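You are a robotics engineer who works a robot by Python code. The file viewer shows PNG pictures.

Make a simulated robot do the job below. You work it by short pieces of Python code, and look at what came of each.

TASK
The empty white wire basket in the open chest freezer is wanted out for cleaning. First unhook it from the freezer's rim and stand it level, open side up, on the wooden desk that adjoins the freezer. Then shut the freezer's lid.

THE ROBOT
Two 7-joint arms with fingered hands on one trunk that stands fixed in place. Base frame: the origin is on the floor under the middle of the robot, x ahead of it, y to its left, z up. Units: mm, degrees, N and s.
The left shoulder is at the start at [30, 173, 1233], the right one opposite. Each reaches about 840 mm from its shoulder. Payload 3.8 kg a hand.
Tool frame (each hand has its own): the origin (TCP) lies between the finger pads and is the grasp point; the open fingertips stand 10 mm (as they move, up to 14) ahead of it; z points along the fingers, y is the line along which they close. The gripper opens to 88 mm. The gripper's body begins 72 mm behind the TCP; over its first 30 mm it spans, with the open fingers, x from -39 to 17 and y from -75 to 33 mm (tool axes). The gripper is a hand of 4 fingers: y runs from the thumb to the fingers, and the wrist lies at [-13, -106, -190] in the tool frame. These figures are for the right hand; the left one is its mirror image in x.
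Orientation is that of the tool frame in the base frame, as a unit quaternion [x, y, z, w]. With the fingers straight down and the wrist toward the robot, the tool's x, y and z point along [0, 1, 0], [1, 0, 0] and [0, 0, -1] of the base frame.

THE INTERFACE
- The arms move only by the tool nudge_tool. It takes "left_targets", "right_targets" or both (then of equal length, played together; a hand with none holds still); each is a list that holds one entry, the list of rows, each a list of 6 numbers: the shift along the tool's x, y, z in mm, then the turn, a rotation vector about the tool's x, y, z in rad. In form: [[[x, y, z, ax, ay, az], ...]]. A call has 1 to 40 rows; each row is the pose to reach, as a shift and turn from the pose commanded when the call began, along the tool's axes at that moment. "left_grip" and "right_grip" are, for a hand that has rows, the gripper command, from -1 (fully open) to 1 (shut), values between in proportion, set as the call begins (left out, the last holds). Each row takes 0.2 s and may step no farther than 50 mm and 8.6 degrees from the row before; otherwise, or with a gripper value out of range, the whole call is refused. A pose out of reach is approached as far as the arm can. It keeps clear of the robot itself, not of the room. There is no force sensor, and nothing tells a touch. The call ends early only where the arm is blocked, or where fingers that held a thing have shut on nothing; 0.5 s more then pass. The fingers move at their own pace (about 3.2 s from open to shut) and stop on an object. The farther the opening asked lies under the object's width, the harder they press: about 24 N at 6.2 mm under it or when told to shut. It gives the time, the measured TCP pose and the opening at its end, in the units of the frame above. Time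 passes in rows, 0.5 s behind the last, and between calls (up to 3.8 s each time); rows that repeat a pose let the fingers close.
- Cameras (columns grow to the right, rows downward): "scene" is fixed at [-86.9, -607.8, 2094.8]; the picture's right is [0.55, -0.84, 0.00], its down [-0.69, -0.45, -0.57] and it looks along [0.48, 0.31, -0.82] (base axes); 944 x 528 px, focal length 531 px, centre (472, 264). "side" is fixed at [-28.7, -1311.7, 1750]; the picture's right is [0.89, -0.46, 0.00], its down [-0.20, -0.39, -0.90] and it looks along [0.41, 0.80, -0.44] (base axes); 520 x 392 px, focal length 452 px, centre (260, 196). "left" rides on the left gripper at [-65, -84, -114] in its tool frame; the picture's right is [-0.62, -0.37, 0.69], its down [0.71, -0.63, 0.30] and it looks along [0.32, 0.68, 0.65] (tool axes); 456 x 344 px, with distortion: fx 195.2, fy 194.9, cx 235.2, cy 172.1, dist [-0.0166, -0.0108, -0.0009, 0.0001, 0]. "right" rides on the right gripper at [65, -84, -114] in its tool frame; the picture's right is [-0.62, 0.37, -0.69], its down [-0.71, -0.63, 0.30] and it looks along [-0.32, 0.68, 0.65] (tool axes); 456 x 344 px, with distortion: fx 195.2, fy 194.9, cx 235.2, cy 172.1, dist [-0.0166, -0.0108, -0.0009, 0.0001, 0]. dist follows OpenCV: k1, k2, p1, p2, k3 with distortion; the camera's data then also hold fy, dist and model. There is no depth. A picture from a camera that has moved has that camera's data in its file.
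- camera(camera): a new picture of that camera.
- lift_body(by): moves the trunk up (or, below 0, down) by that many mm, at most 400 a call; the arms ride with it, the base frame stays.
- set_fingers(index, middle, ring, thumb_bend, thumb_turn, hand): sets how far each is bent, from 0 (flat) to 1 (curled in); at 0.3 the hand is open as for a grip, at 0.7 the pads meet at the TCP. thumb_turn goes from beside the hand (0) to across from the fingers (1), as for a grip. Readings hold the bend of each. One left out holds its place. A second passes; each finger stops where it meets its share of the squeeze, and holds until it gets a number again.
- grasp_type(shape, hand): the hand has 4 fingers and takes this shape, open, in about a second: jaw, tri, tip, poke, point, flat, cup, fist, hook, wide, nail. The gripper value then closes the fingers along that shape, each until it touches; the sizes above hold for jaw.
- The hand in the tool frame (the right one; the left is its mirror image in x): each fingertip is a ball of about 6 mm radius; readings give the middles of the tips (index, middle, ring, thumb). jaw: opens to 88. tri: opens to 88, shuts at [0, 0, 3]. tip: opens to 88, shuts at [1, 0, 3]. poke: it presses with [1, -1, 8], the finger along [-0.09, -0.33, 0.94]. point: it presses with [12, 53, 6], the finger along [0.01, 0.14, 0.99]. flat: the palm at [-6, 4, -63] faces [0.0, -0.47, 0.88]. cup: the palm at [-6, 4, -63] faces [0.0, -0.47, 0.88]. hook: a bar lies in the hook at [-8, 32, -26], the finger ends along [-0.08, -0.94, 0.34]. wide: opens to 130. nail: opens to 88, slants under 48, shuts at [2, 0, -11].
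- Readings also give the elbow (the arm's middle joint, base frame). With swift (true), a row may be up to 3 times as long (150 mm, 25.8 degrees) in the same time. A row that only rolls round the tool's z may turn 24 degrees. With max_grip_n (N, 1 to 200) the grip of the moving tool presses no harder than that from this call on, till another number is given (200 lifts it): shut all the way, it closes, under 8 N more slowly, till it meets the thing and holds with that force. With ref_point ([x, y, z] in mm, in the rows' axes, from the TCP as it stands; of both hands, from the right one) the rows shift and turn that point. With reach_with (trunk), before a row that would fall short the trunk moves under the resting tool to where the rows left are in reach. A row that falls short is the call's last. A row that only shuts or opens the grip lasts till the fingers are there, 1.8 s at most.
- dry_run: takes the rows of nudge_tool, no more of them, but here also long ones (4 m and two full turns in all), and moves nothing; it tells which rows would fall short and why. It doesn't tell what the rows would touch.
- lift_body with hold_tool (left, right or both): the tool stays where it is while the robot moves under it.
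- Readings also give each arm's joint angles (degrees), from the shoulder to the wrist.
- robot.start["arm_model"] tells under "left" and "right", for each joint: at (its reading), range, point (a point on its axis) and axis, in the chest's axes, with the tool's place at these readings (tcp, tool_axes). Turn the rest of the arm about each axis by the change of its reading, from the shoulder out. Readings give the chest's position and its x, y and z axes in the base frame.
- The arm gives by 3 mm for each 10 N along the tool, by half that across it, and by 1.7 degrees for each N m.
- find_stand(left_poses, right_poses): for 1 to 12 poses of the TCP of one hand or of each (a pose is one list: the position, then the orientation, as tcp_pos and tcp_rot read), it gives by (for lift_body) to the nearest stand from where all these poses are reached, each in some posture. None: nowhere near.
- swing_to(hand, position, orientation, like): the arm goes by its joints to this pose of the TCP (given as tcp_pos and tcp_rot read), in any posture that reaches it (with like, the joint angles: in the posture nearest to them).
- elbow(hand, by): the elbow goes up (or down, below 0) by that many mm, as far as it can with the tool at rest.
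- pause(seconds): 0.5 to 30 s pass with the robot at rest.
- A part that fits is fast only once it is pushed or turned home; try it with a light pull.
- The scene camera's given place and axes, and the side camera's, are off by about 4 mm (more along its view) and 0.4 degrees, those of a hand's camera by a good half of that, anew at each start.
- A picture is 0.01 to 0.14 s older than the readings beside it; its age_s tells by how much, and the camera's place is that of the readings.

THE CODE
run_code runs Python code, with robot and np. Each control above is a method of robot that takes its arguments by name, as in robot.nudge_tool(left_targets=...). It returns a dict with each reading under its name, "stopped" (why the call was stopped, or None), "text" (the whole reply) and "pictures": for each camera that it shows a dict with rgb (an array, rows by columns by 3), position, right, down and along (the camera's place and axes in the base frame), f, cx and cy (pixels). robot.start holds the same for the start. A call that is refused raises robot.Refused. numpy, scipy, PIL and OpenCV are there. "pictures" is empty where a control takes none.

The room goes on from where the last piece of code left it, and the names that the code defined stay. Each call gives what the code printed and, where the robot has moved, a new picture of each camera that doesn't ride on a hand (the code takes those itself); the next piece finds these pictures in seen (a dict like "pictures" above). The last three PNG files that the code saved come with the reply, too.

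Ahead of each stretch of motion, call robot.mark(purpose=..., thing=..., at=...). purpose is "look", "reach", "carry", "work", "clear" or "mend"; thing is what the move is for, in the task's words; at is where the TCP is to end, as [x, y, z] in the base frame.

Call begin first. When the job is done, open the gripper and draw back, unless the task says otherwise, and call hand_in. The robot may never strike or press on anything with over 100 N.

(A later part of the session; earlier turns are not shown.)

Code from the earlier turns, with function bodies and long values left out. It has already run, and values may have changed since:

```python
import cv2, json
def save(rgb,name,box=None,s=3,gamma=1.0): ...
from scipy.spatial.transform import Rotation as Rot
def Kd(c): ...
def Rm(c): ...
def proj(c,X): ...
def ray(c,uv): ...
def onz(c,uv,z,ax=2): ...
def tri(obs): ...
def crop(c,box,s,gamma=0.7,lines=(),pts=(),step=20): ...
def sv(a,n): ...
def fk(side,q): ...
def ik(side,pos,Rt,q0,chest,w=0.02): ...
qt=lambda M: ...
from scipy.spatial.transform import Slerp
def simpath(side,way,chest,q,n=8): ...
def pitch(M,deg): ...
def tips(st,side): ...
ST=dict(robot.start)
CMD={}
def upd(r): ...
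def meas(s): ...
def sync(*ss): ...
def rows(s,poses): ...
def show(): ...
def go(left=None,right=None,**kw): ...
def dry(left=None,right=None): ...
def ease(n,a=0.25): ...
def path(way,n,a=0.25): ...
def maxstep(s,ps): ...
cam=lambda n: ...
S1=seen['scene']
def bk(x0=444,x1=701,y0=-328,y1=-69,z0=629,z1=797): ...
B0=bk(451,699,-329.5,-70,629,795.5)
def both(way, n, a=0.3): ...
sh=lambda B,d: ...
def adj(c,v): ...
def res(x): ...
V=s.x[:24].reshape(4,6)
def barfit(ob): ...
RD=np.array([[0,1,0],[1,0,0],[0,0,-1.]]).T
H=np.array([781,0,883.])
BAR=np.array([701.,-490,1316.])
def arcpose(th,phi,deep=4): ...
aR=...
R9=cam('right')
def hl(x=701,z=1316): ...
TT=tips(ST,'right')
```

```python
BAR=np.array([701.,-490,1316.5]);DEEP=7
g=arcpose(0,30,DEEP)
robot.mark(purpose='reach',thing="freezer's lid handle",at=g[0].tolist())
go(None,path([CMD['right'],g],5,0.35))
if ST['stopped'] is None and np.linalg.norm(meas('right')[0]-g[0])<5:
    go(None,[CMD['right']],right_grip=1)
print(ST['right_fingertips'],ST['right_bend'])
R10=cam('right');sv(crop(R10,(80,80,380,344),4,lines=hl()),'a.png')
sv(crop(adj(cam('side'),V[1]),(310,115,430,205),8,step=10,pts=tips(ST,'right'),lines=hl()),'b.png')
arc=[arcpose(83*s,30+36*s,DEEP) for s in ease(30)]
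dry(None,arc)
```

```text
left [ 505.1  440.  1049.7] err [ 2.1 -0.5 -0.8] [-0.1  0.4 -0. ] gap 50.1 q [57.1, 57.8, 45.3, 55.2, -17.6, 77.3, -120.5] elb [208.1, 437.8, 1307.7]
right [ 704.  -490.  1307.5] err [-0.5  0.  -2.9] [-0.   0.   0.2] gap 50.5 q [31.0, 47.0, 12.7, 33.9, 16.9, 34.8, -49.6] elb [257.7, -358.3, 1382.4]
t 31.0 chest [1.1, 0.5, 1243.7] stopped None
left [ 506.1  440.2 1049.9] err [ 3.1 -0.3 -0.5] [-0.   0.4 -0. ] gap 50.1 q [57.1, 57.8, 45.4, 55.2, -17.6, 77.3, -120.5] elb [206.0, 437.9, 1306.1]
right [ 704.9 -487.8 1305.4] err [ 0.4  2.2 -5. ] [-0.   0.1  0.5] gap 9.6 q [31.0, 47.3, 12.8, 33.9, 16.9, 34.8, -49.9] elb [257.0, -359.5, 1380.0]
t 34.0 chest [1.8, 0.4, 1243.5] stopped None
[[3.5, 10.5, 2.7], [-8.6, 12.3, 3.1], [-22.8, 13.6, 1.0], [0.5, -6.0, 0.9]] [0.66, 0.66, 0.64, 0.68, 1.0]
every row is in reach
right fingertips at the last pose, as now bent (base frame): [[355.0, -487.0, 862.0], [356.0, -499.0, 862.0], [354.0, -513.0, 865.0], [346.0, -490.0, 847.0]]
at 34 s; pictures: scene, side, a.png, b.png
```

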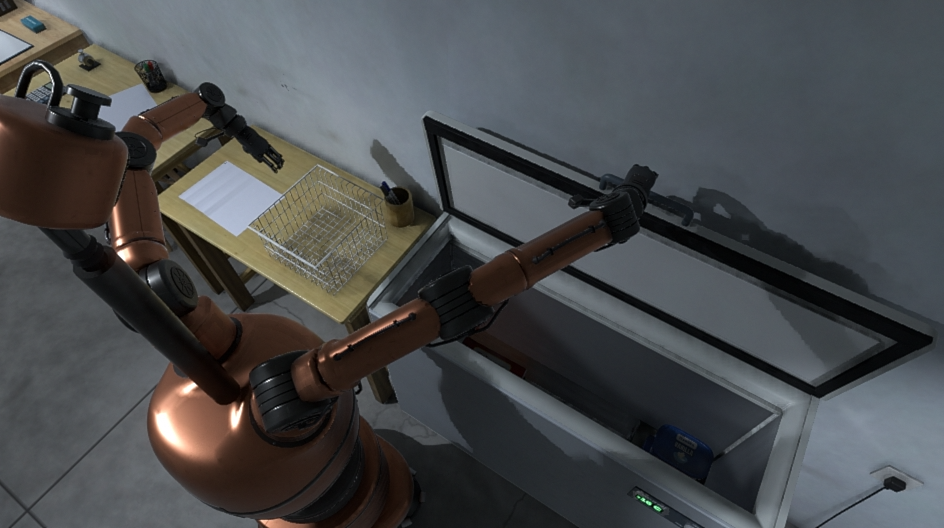

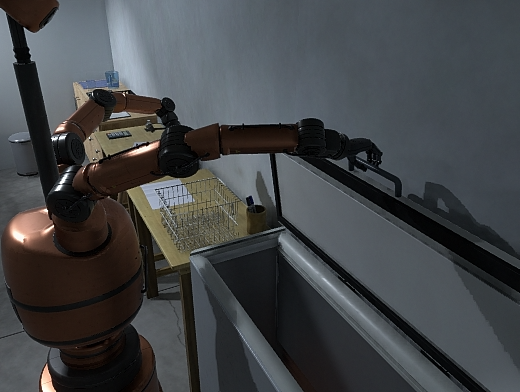

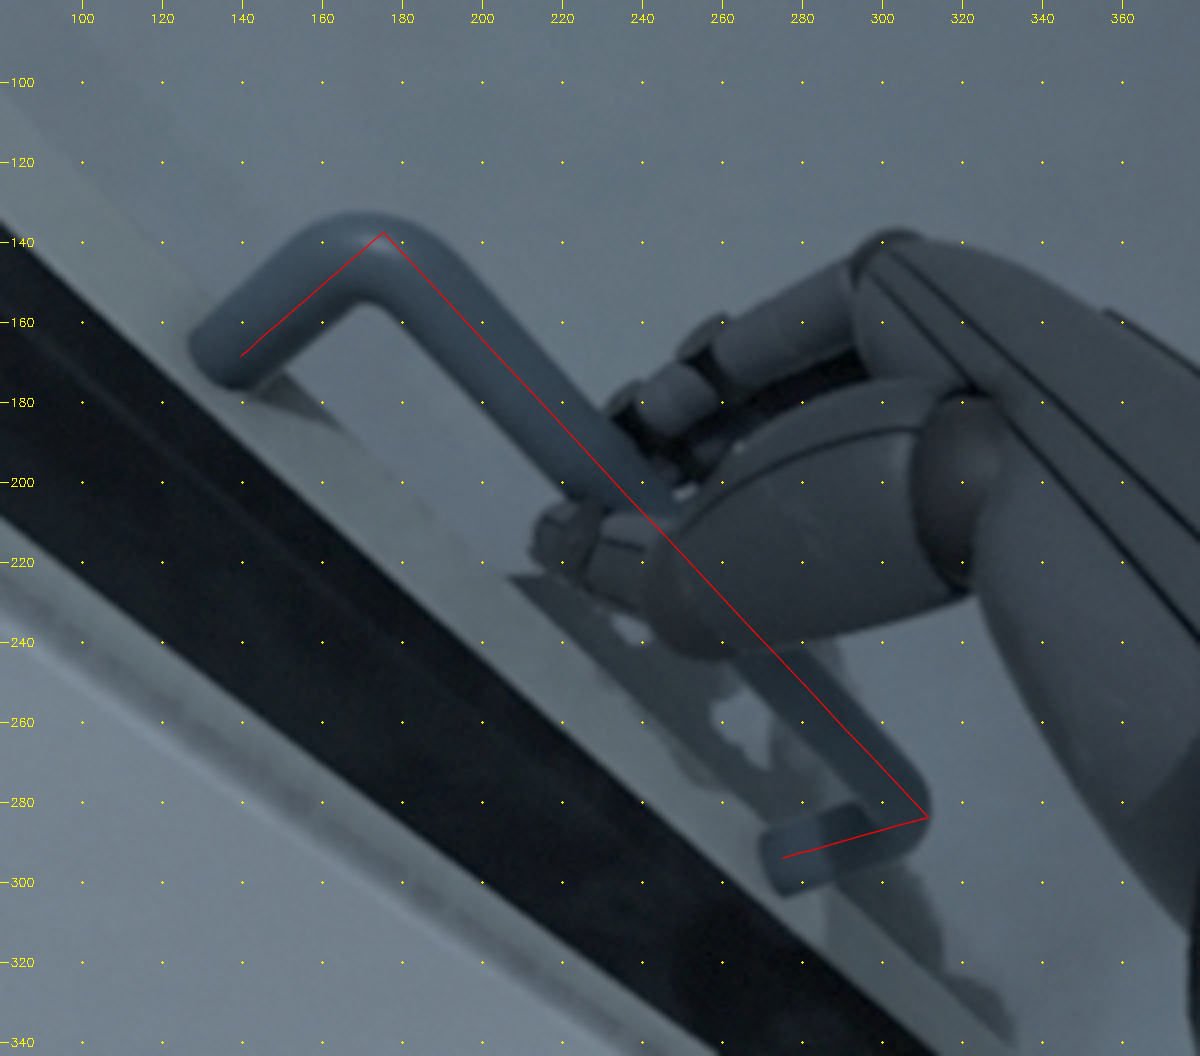

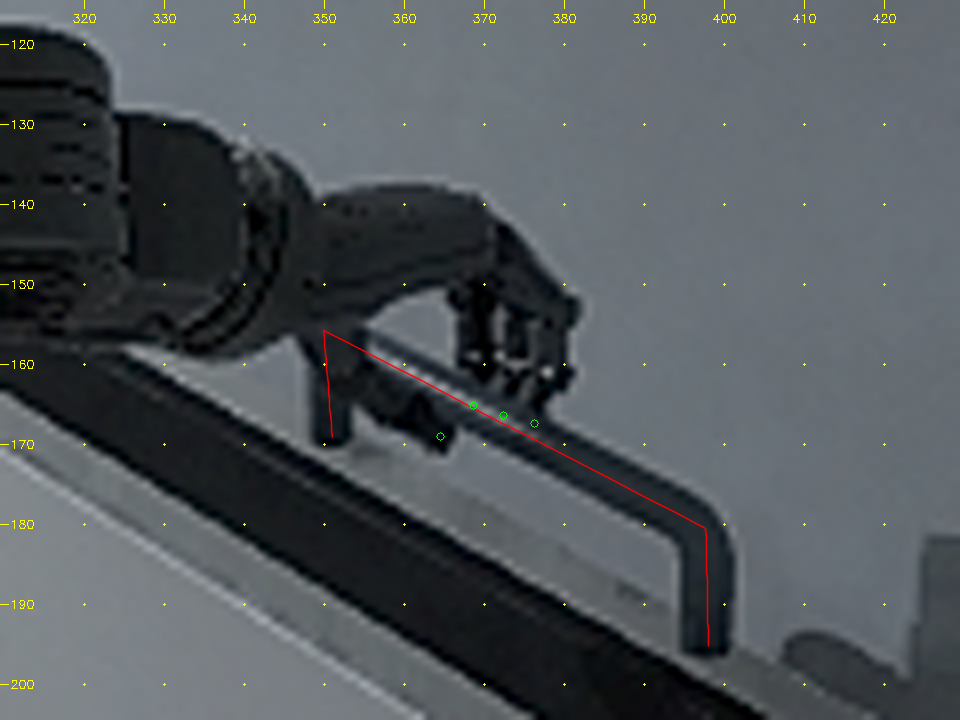

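```python
H=np.array([781,0,882.5])
phi=lambda th:30+36*th/83
arc=[arcpose(78*s,phi(78*s),DEEP) for s in ease(28)]
print(maxstep('right',arc))
robot.mark(purpose='work',thing="freezer's lid",at=arcpose(82.7,66,DEEP)[0].tolist())
go(None,arc)
print(ST['right_fingertips'],ST['right_bend'])
def lidl(th):
    Rr=Rot.from_rotvec([0,-np.radians(th),0])
    return [H+Rr.apply(np.array(l)-H) for l in hl()+[[[741,19,884],[690,19,1273],[690,-1053,1273],[741,-1053,884]]]]
R11=cam('right');sv(crop(R11,(0,0,456,344),3,lines=lidl(78)),'a.png')
sv(crop(adj(cam('side'),V[1]),(150,200,350,392),6,lines=lidl(78)),'b.png')
sv(crop(adj(cam('scene'),V[0]),(340,180,860,528),3,lines=lidl(78)),'c.png')
```

```text
(np.float64(28.5), np.float64(1.6))
left [ 503.1  440.7 1050. ] err [ 0.1  0.2 -0.5] [-0.   0.4 -0. ] gap 50.1 q [57.1, 57.8, 45.4, 55.2, -17.6, 77.3, -120.5] elb [206.0, 437.9, 1306.1]
right [ 347.  -489.7  889. ] err [ 0.9  0.3 -2.4] [-0.1  0.3 -0. ] gap 4.4 q [122.6, 112.6, 73.8, 86.6, 14.1, 42.1, -149.0] elb [-98.3, -380.1, 1027.8]
t 40.0 chest [1.0, -0.7, 1242.6] stopped None
[[5.5, 5.6, 2.3], [-9.6, 3.0, 0.4], [-22.2, 6.9, -1.4], [0.8, -1.8, 0.4]] [0.71, 0.72, 0.7, 0.71, 1.0]
at 40 s; pictures: scene, side, a.png, b.png, c.png
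```

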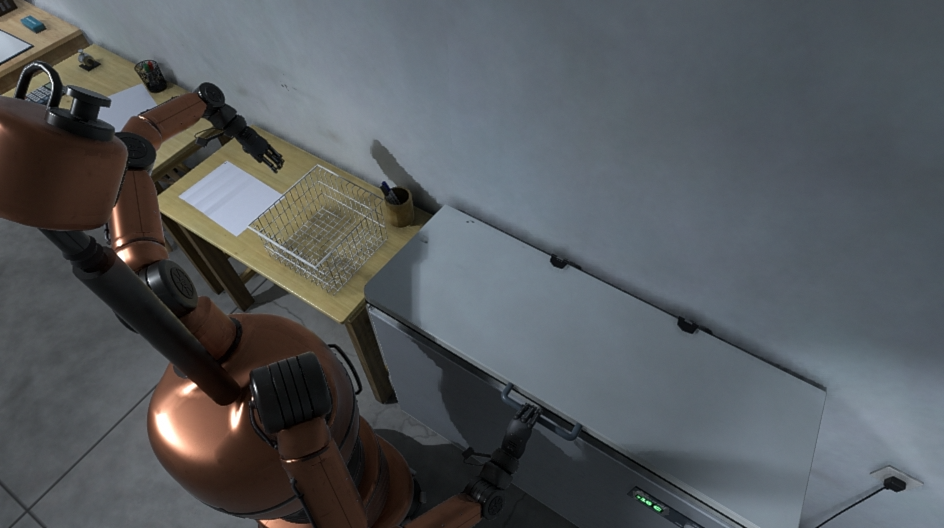

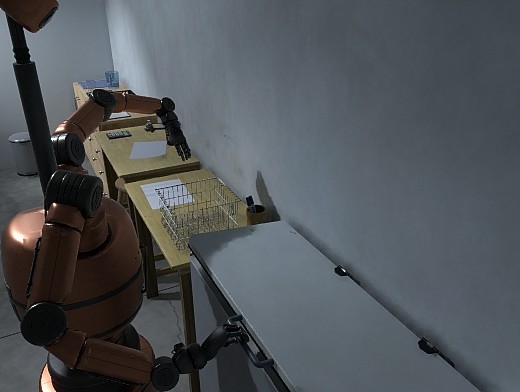

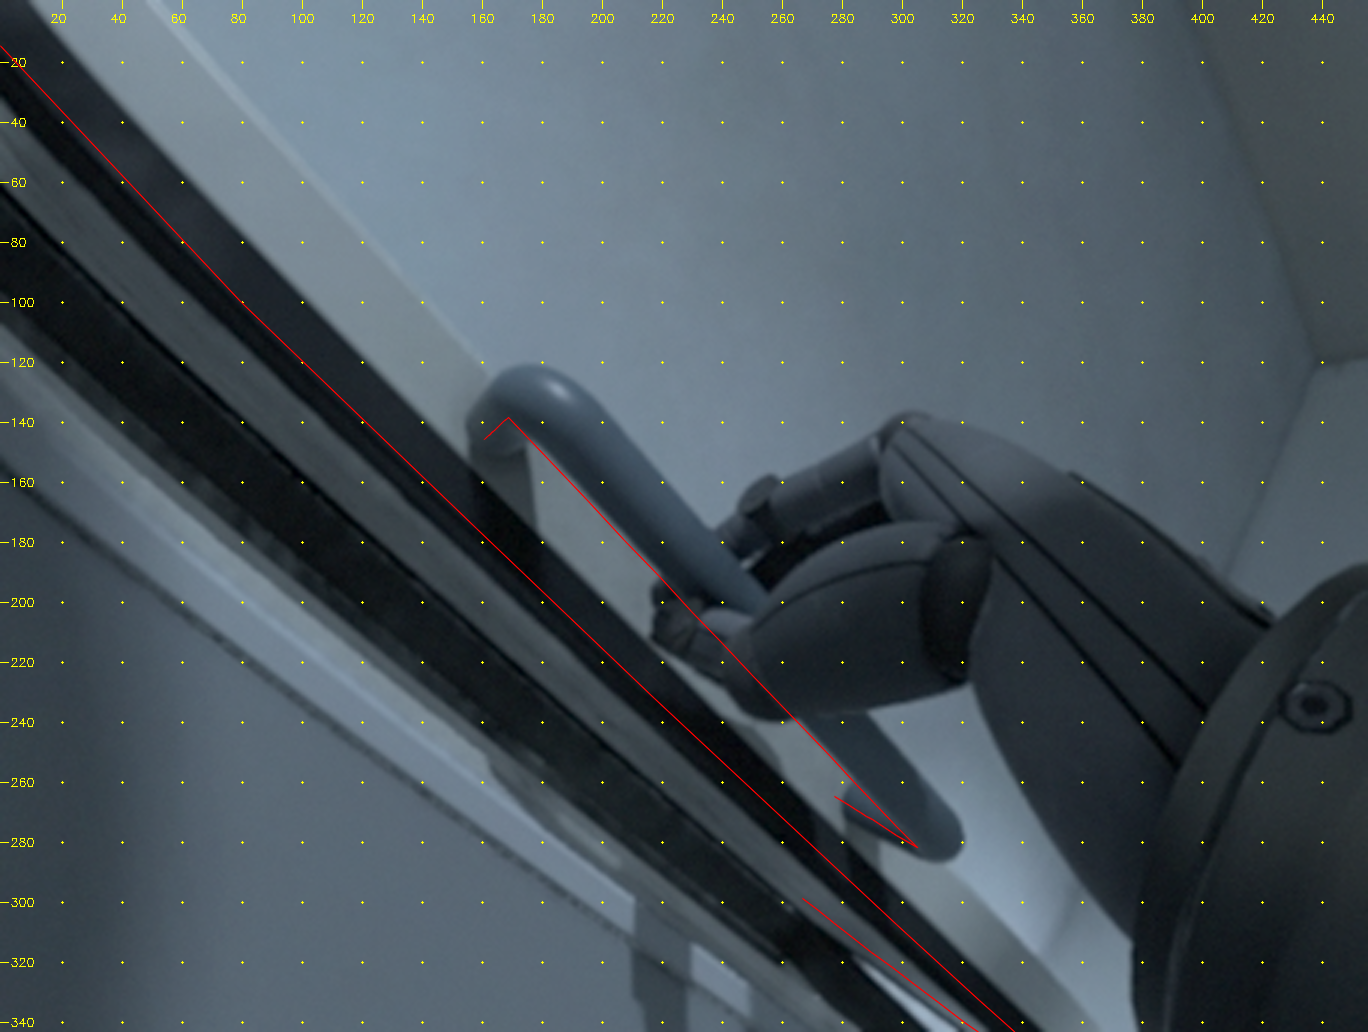

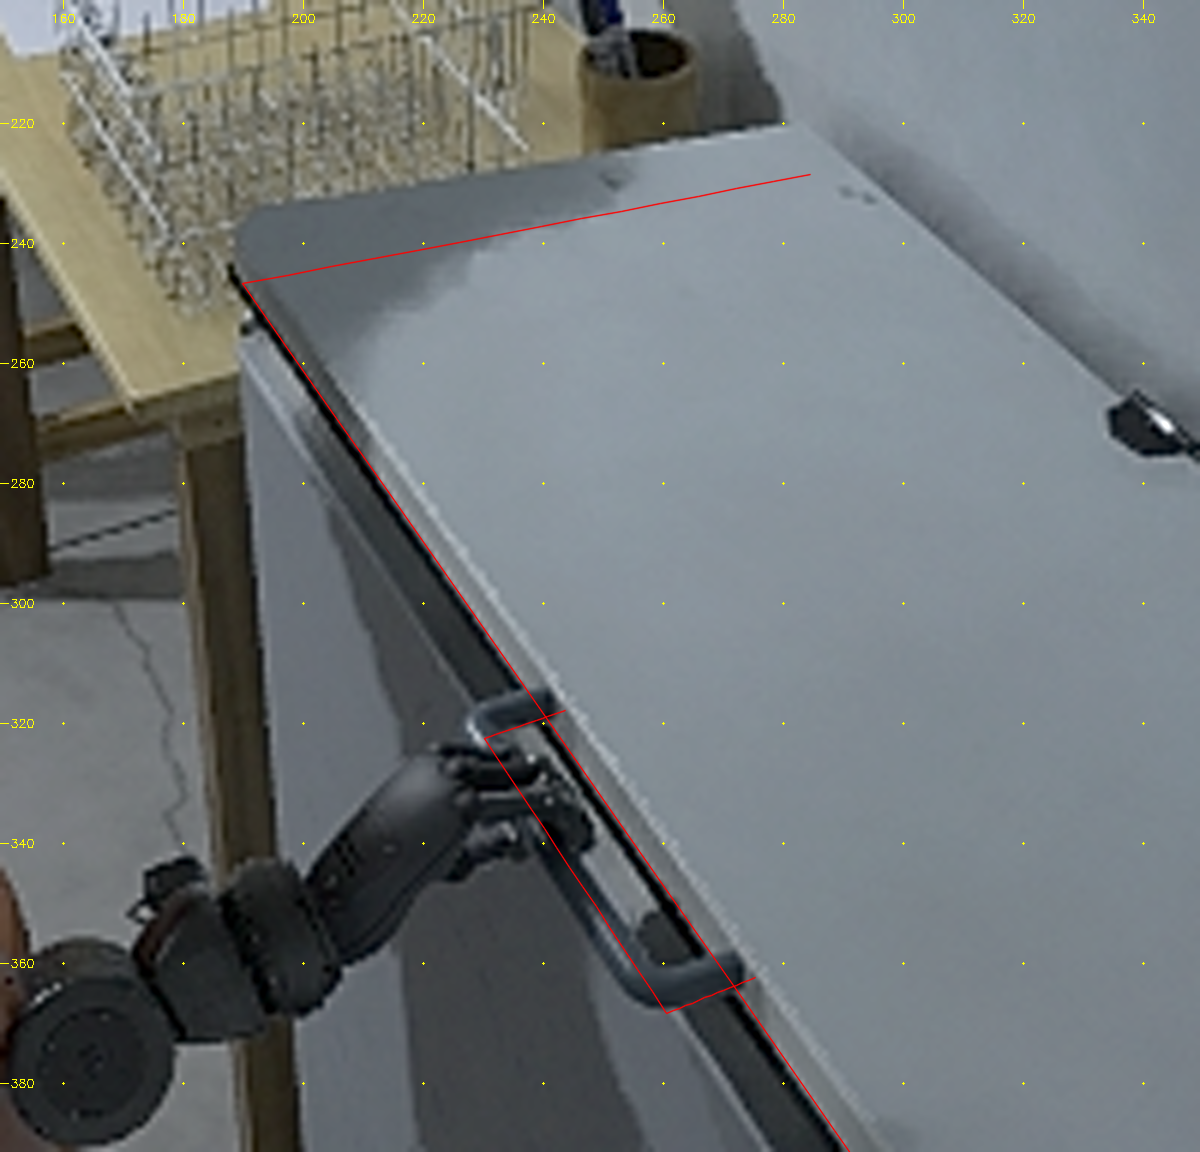

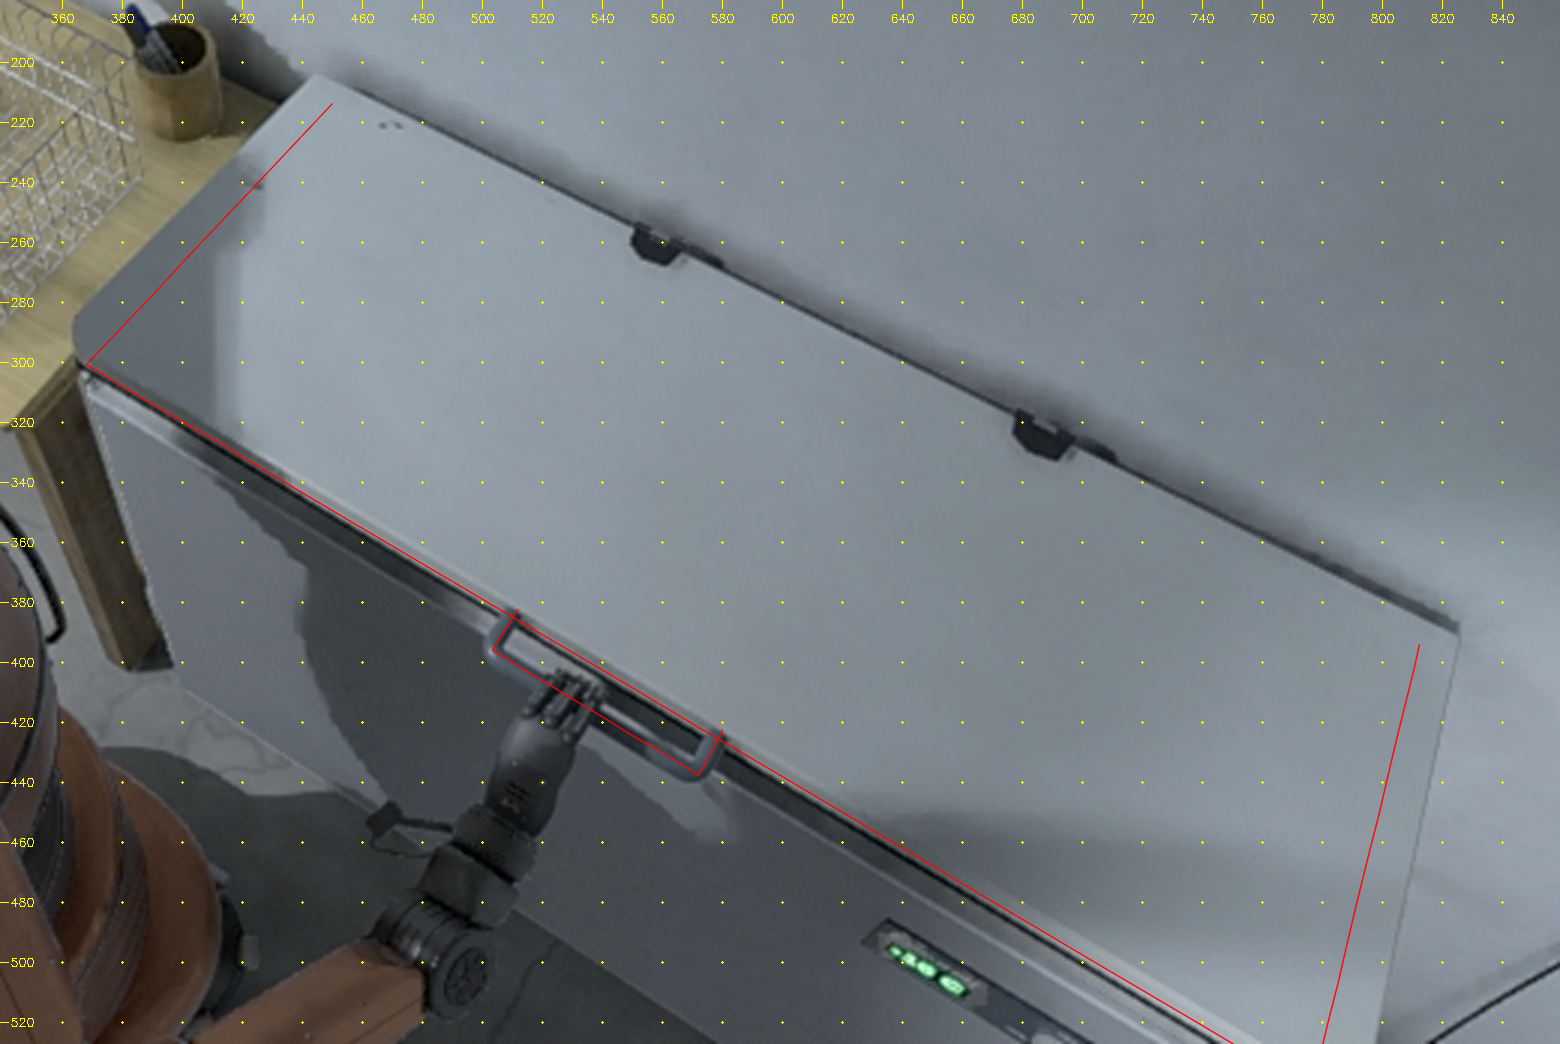

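```python
e=ease(7,0.4)
arc=[arcpose(78+5.6*s,phi(78+5.6*s),DEEP-3*s) for s in e]
robot.mark(purpose='work',thing="freezer's lid",at=arc[-1][0].tolist())
go(None,arc)
print(ST['right_fingertips'],ST['right_bend'])
R12=cam('right');sv(crop(R12,(0,0,456,344),3),'a.png')
sv(crop(adj(cam('side'),V[1]),(150,200,350,392),6),'b.png')
```

```text
left [ 503.4  440.5 1049.9] err [ 0.4  0.  -0.5] [-0.   0.4 -0. ] gap 50.1 q [57.1, 57.9, 45.3, 55.2, -17.6, 77.3, -120.5] elb [206.4, 437.9, 1308.6]
right [ 346.8 -490.8  844.8] err [ 2.4 -0.8 -5. ] [0.1 0.1 0.2] gap 3.6 q [116.2, 113.9, 69.2, 72.8, 21.2, 53.8, -155.5] elb [-66.2, -381.1, 1016.6]
t 41.7 chest [0.9, 0.2, 1244.0] stopped None
[[4.1, 4.0, 2.4], [-9.0, 3.4, -0.2], [-22.2, 6.9, -1.4], [0.8, -1.8, 0.4]] [0.71, 0.72, 0.7, 0.71, 1.0]
at 42 s; pictures: scene, side, a.png, b.png
```

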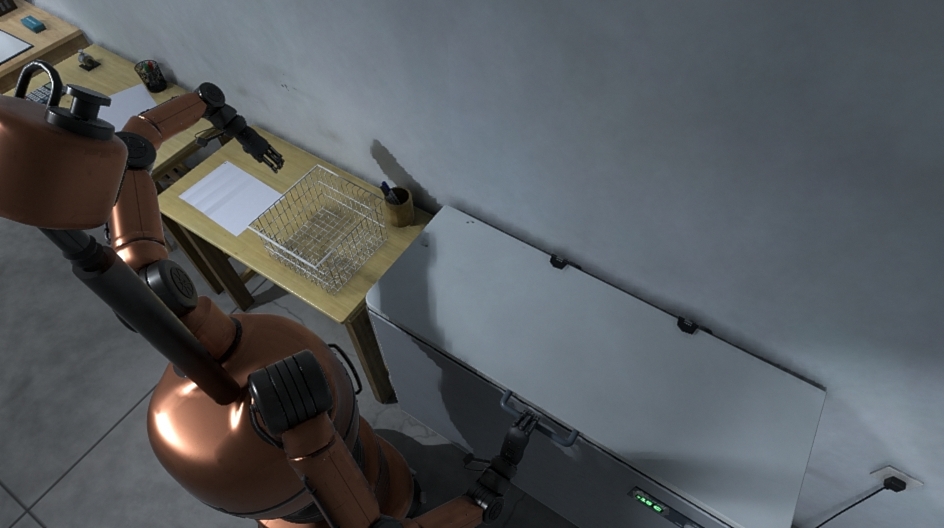

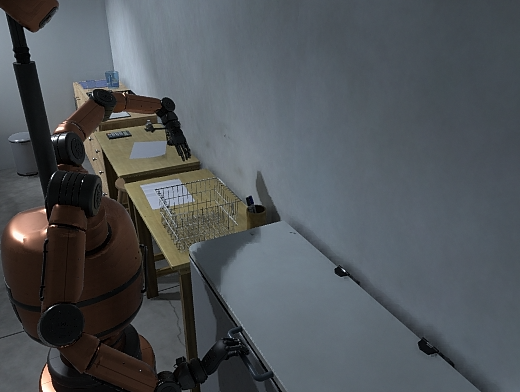

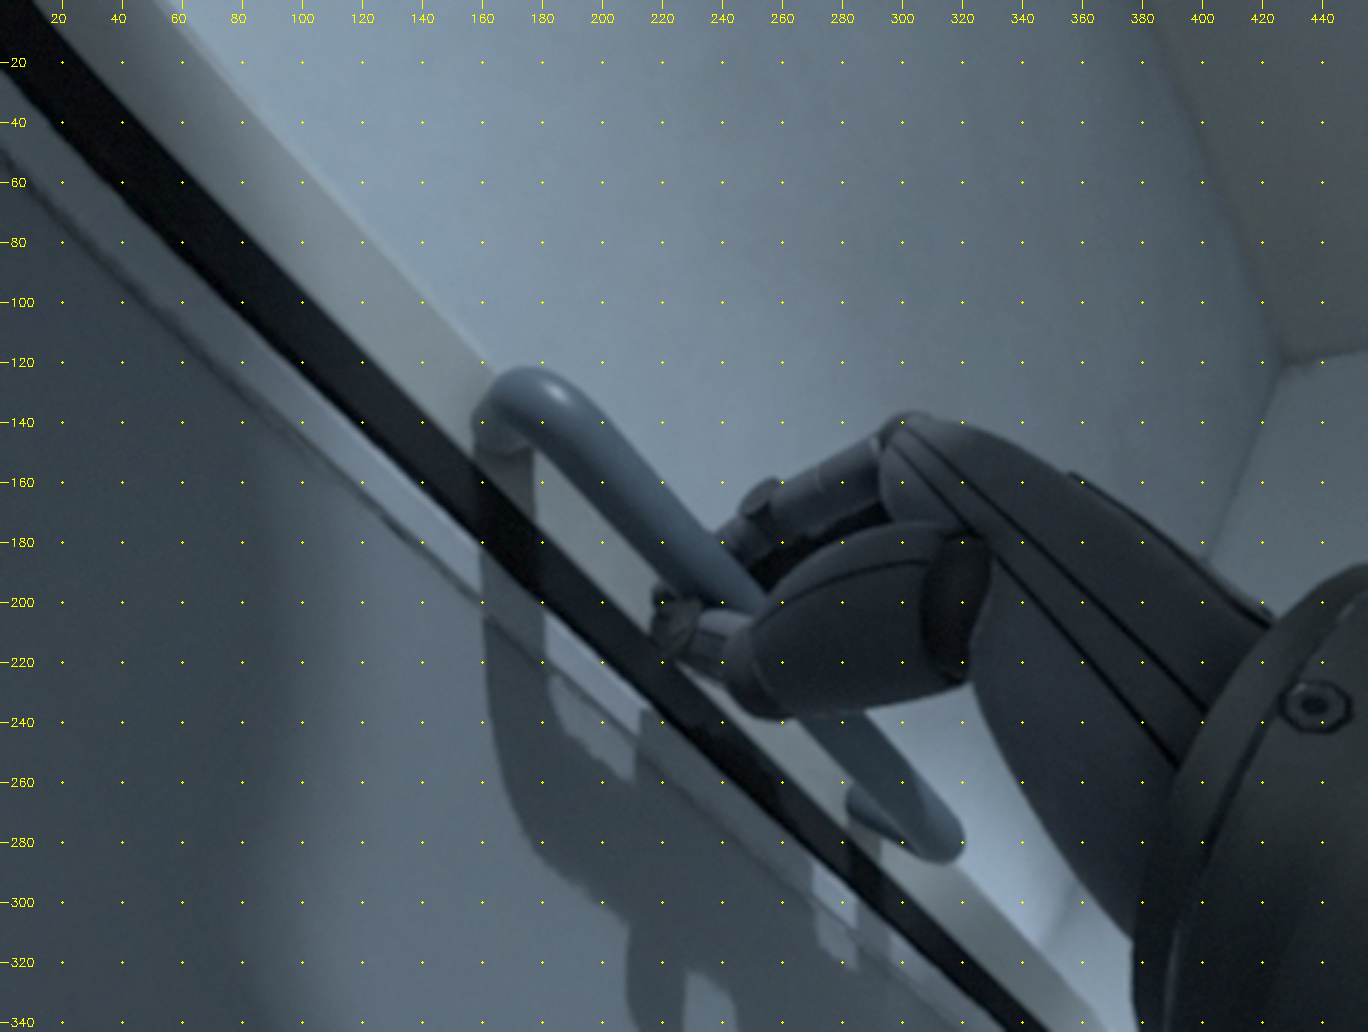

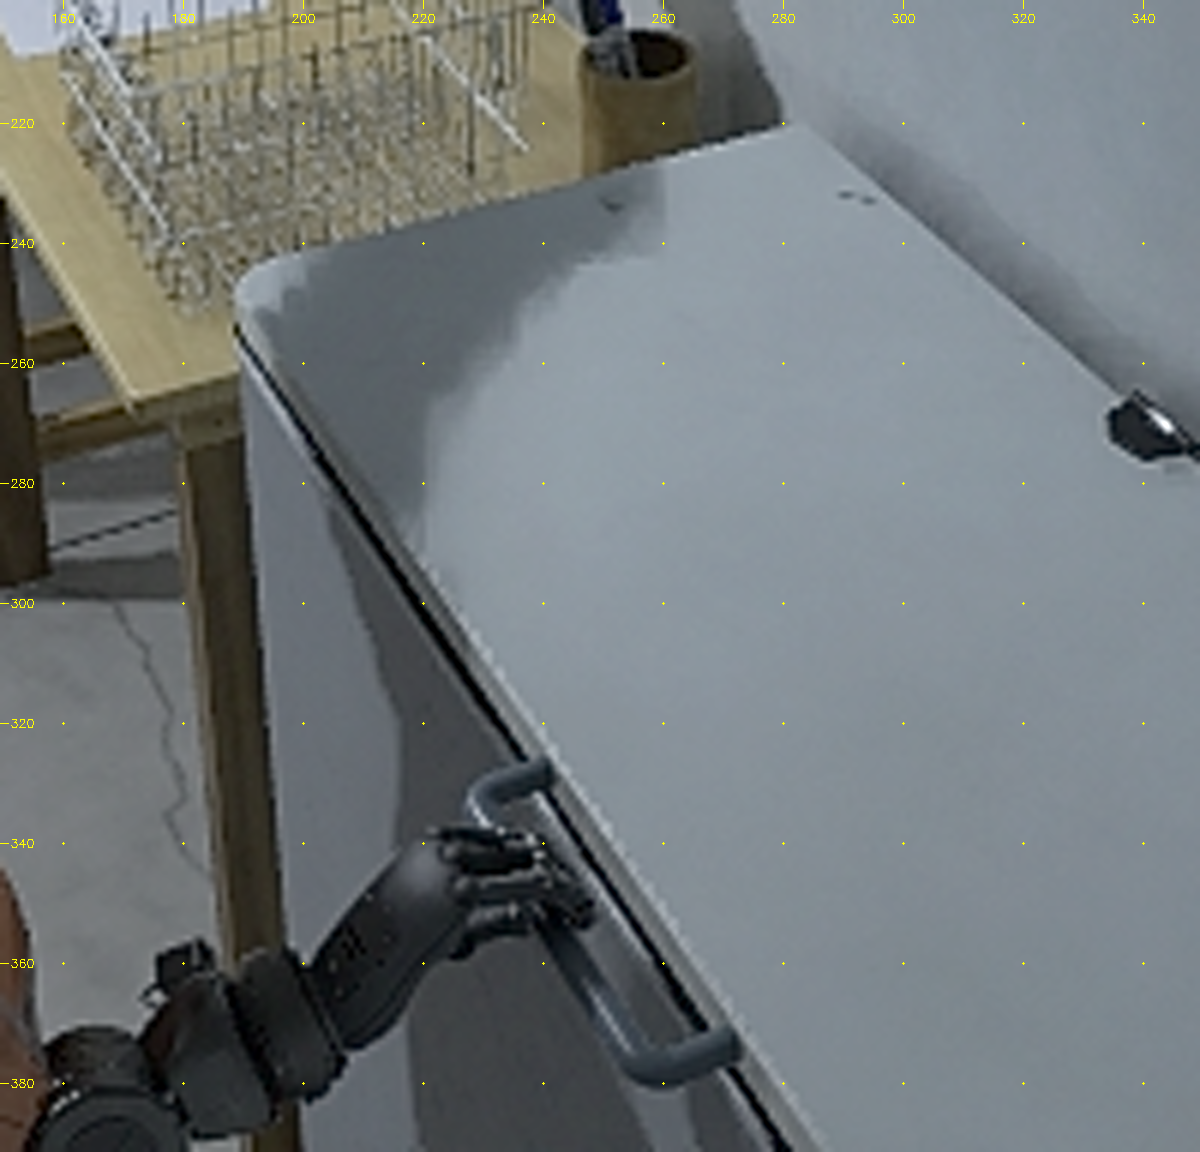

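```python
p,M=CMD['right']
robot.mark(purpose='work',thing="freezer's lid",at=(p+[0,0,-7]).tolist())
go(None,[(p+[0,0,-4],M),(p+[0,0,-7],M)])
print(ST['right_fingertips'])
R13=cam('right')
def edges(c,y,x=377):
    zs=np.arange(815,885,0.5);uv=proj(c,[[x,y,z] for z in zs]).astype(np.float32)
    g=cv2.remap(np.asarray(c['rgb']).mean(2).astype(np.float32),uv[None,:,0],uv[None,:,1],cv2.INTER_LINEAR)[0]
    d=np.gradient(g);from scipy.signal import find_peaks
    i,_=find_peaks(abs(d),height=2.0);return [(zs[k],round(float(d[k]),1)) for k in i]
for y in (-340,-370):
    print(edges(R12,y));print(edges(R13,y))
sv(np.hstack([crop(R12,(40,40,220,240),4),crop(R13,(40,40,220,240),4)]),'a.png')
```

```text
left [ 503.3  440.8 1049.7] err [ 0.3  0.3 -0.8] [-0.   0.4 -0. ] gap 50.1 q [57.1, 57.9, 45.3, 55.2, -17.6, 77.2, -120.5] elb [206.4, 437.9, 1308.6]
right [ 346.9 -490.6  843. ] err [ 2.5 -0.6  0.2] [ 0.1 -0.2  0. ] gap 3.6 q [115.7, 114.3, 69.3, 71.7, 21.1, 54.6, -155.5] elb [-67.2, -380.7, 1014.3]
t 42.6 chest [0.7, 0.7, 1244.1] stopped None
[[4.5, 5.3, 2.6], [-9.0, 3.4, -0.2], [-23.0, 6.2, -0.7], [0.8, -1.8, 0.4]]
[(np.float64(817.5), 4.9), (np.float64(828.0), -11.3), (np.float64(843.5), 13.8), (np.float64(864.0), 7.9)]
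[(np.float64(816.0), -3.2), (np.float64(819.0), 4.7), (np.float64(829.0), -12.3), (np.float64(842.5), 12.0), (np.float64(863.5), 9.1)]
[(np.float64(817.0), 5.4), (np.float64(826.0), 2.7), (np.float64(828.5), -17.1), (np.float64(831.0), 2.0), (np.float64(843.5), 17.7), (np.float64(864.5), 5.0)]
[(np.float64(817.5), 2.7), (np.float64(819.5), 3.9), (np.float64(827.5), 3.4), (np.float64(829.0), -17.6), (np.float64(843.0), 15.8), (np.float64(863.5), 5.8)]
at 43 s; pictures: scene, side, a.png
```

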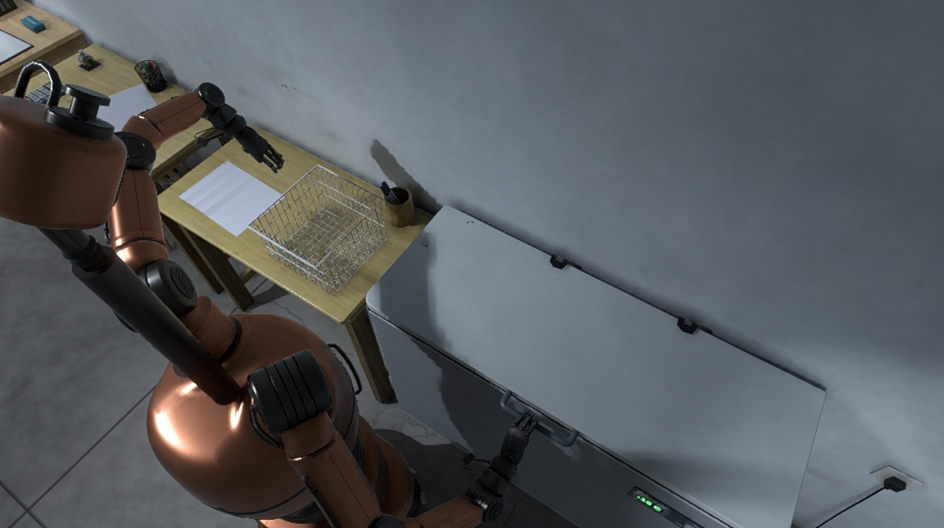

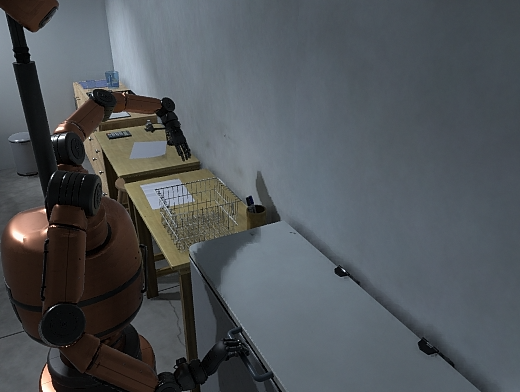

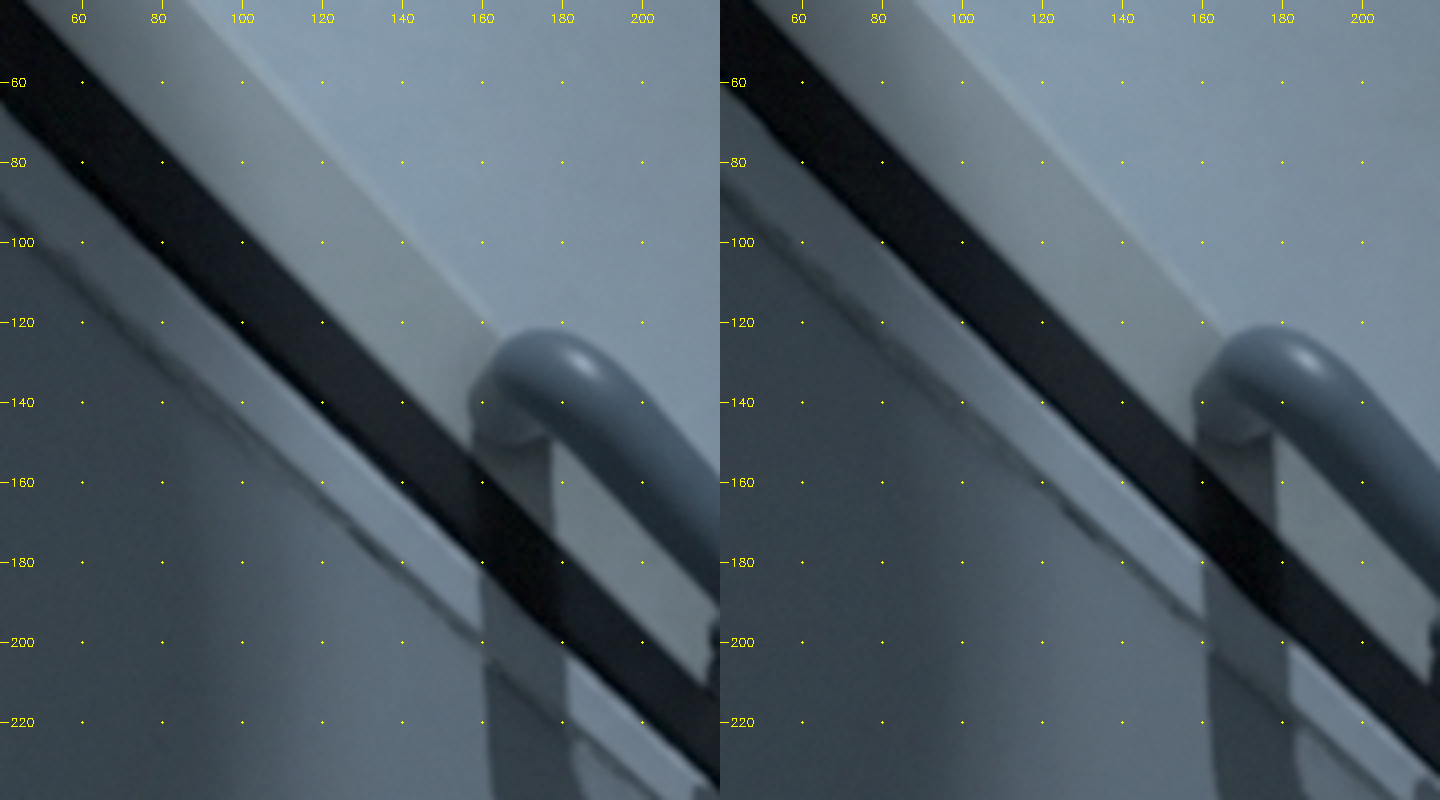

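```python
p,M=CMD['right']
end=p-100*M[:,2]+[0,-15,25]
back=path([(p,M),(p-45*M[:,2]+[0,0,2],M),(end,M)],7,0.35)
t=robot.dry_run(right_targets=rows('right',back))['text'];print(t)
robot.mark(purpose='clear',thing="freezer's lid",at=end.tolist())
go(None,[CMD['right']],right_grip=-0.05)
if t.startswith('every row') and ST['right_finger_gap']>35:
    go(None,back)
R14=cam('right');L14=cam('left')
print(edges(R14,-340),edges(R14,-370))
sv(crop(R14,(0,0,456,344),3),'a.png')
sv(crop(L14,(0,0,456,344),3,lines=sh(B0,[-65,510,123])),'b.png')
sv(np.hstack([crop(S1,(160,110,440,340),3),crop(cam('scene'),(160,110,440,340),3)]),'c.png')
```

```text
every row is in reach
right fingertips at the last pose, as now bent (base frame): [[258.0, -501.0, 912.0], [255.0, -514.0, 910.0], [255.0, -528.0, 913.0], [253.0, -505.0, 906.0]]
left [ 502.9  441.1 1049.8] err [-0.1  0.6 -0.7] [-0.1  0.2 -0. ] gap 50.1 q [57.1, 57.9, 45.3, 55.2, -17.6, 77.3, -120.5] elb [206.4, 437.9, 1308.6]
right [ 344.2 -489.3  841.1] err [-0.2  0.7 -1.7] [-0.1 -0.  -0. ] gap 44.6 q [115.9, 114.3, 69.2, 71.7, 21.0, 54.5, -155.5] elb [-66.2, -386.5, 1016.2]
t 43.9 chest [0.6, 0.2, 1243.6] stopped None
left [ 502.9  441.1 1049.8] err [-0.1  0.6 -0.7] [-0.1  0.2 -0. ] gap 50.1 q [57.1, 57.9, 45.3, 55.2, -17.6, 77.2, -120.6] elb [206.4, 437.9, 1308.6]
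right [ 253.5 -506.6  907.9] err [ 0.6 -1.6 -0.2] [-0.1 -0.  -0. ] gap 45.0 q [129.6, 98.9, 60.8, 87.8, 31.0, 57.8, -157.4] elb [-149.0, -397.3, 1092.6]
t 45.8 chest [0.5, 0.2, 1243.7] stopped None
[(np.float64(818.0), 18.2), (np.float64(825.5), -8.2), (np.float64(839.5), 11.3), (np.float64(860.5), 6.7), (np.float64(864.5), 6.6), (np.float64(871.5), -10.4)] [(np.float64(817.0), 3.3), (np.float64(826.0), -9.6), (np.float64(840.0), 14.7), (np.float64(860.5), 7.0), (np.float64(864.0), 4.6), (np.float64(871.5), -9.4)]
at 46 s; pictures: scene, side, a.png, b.png, c.png
```

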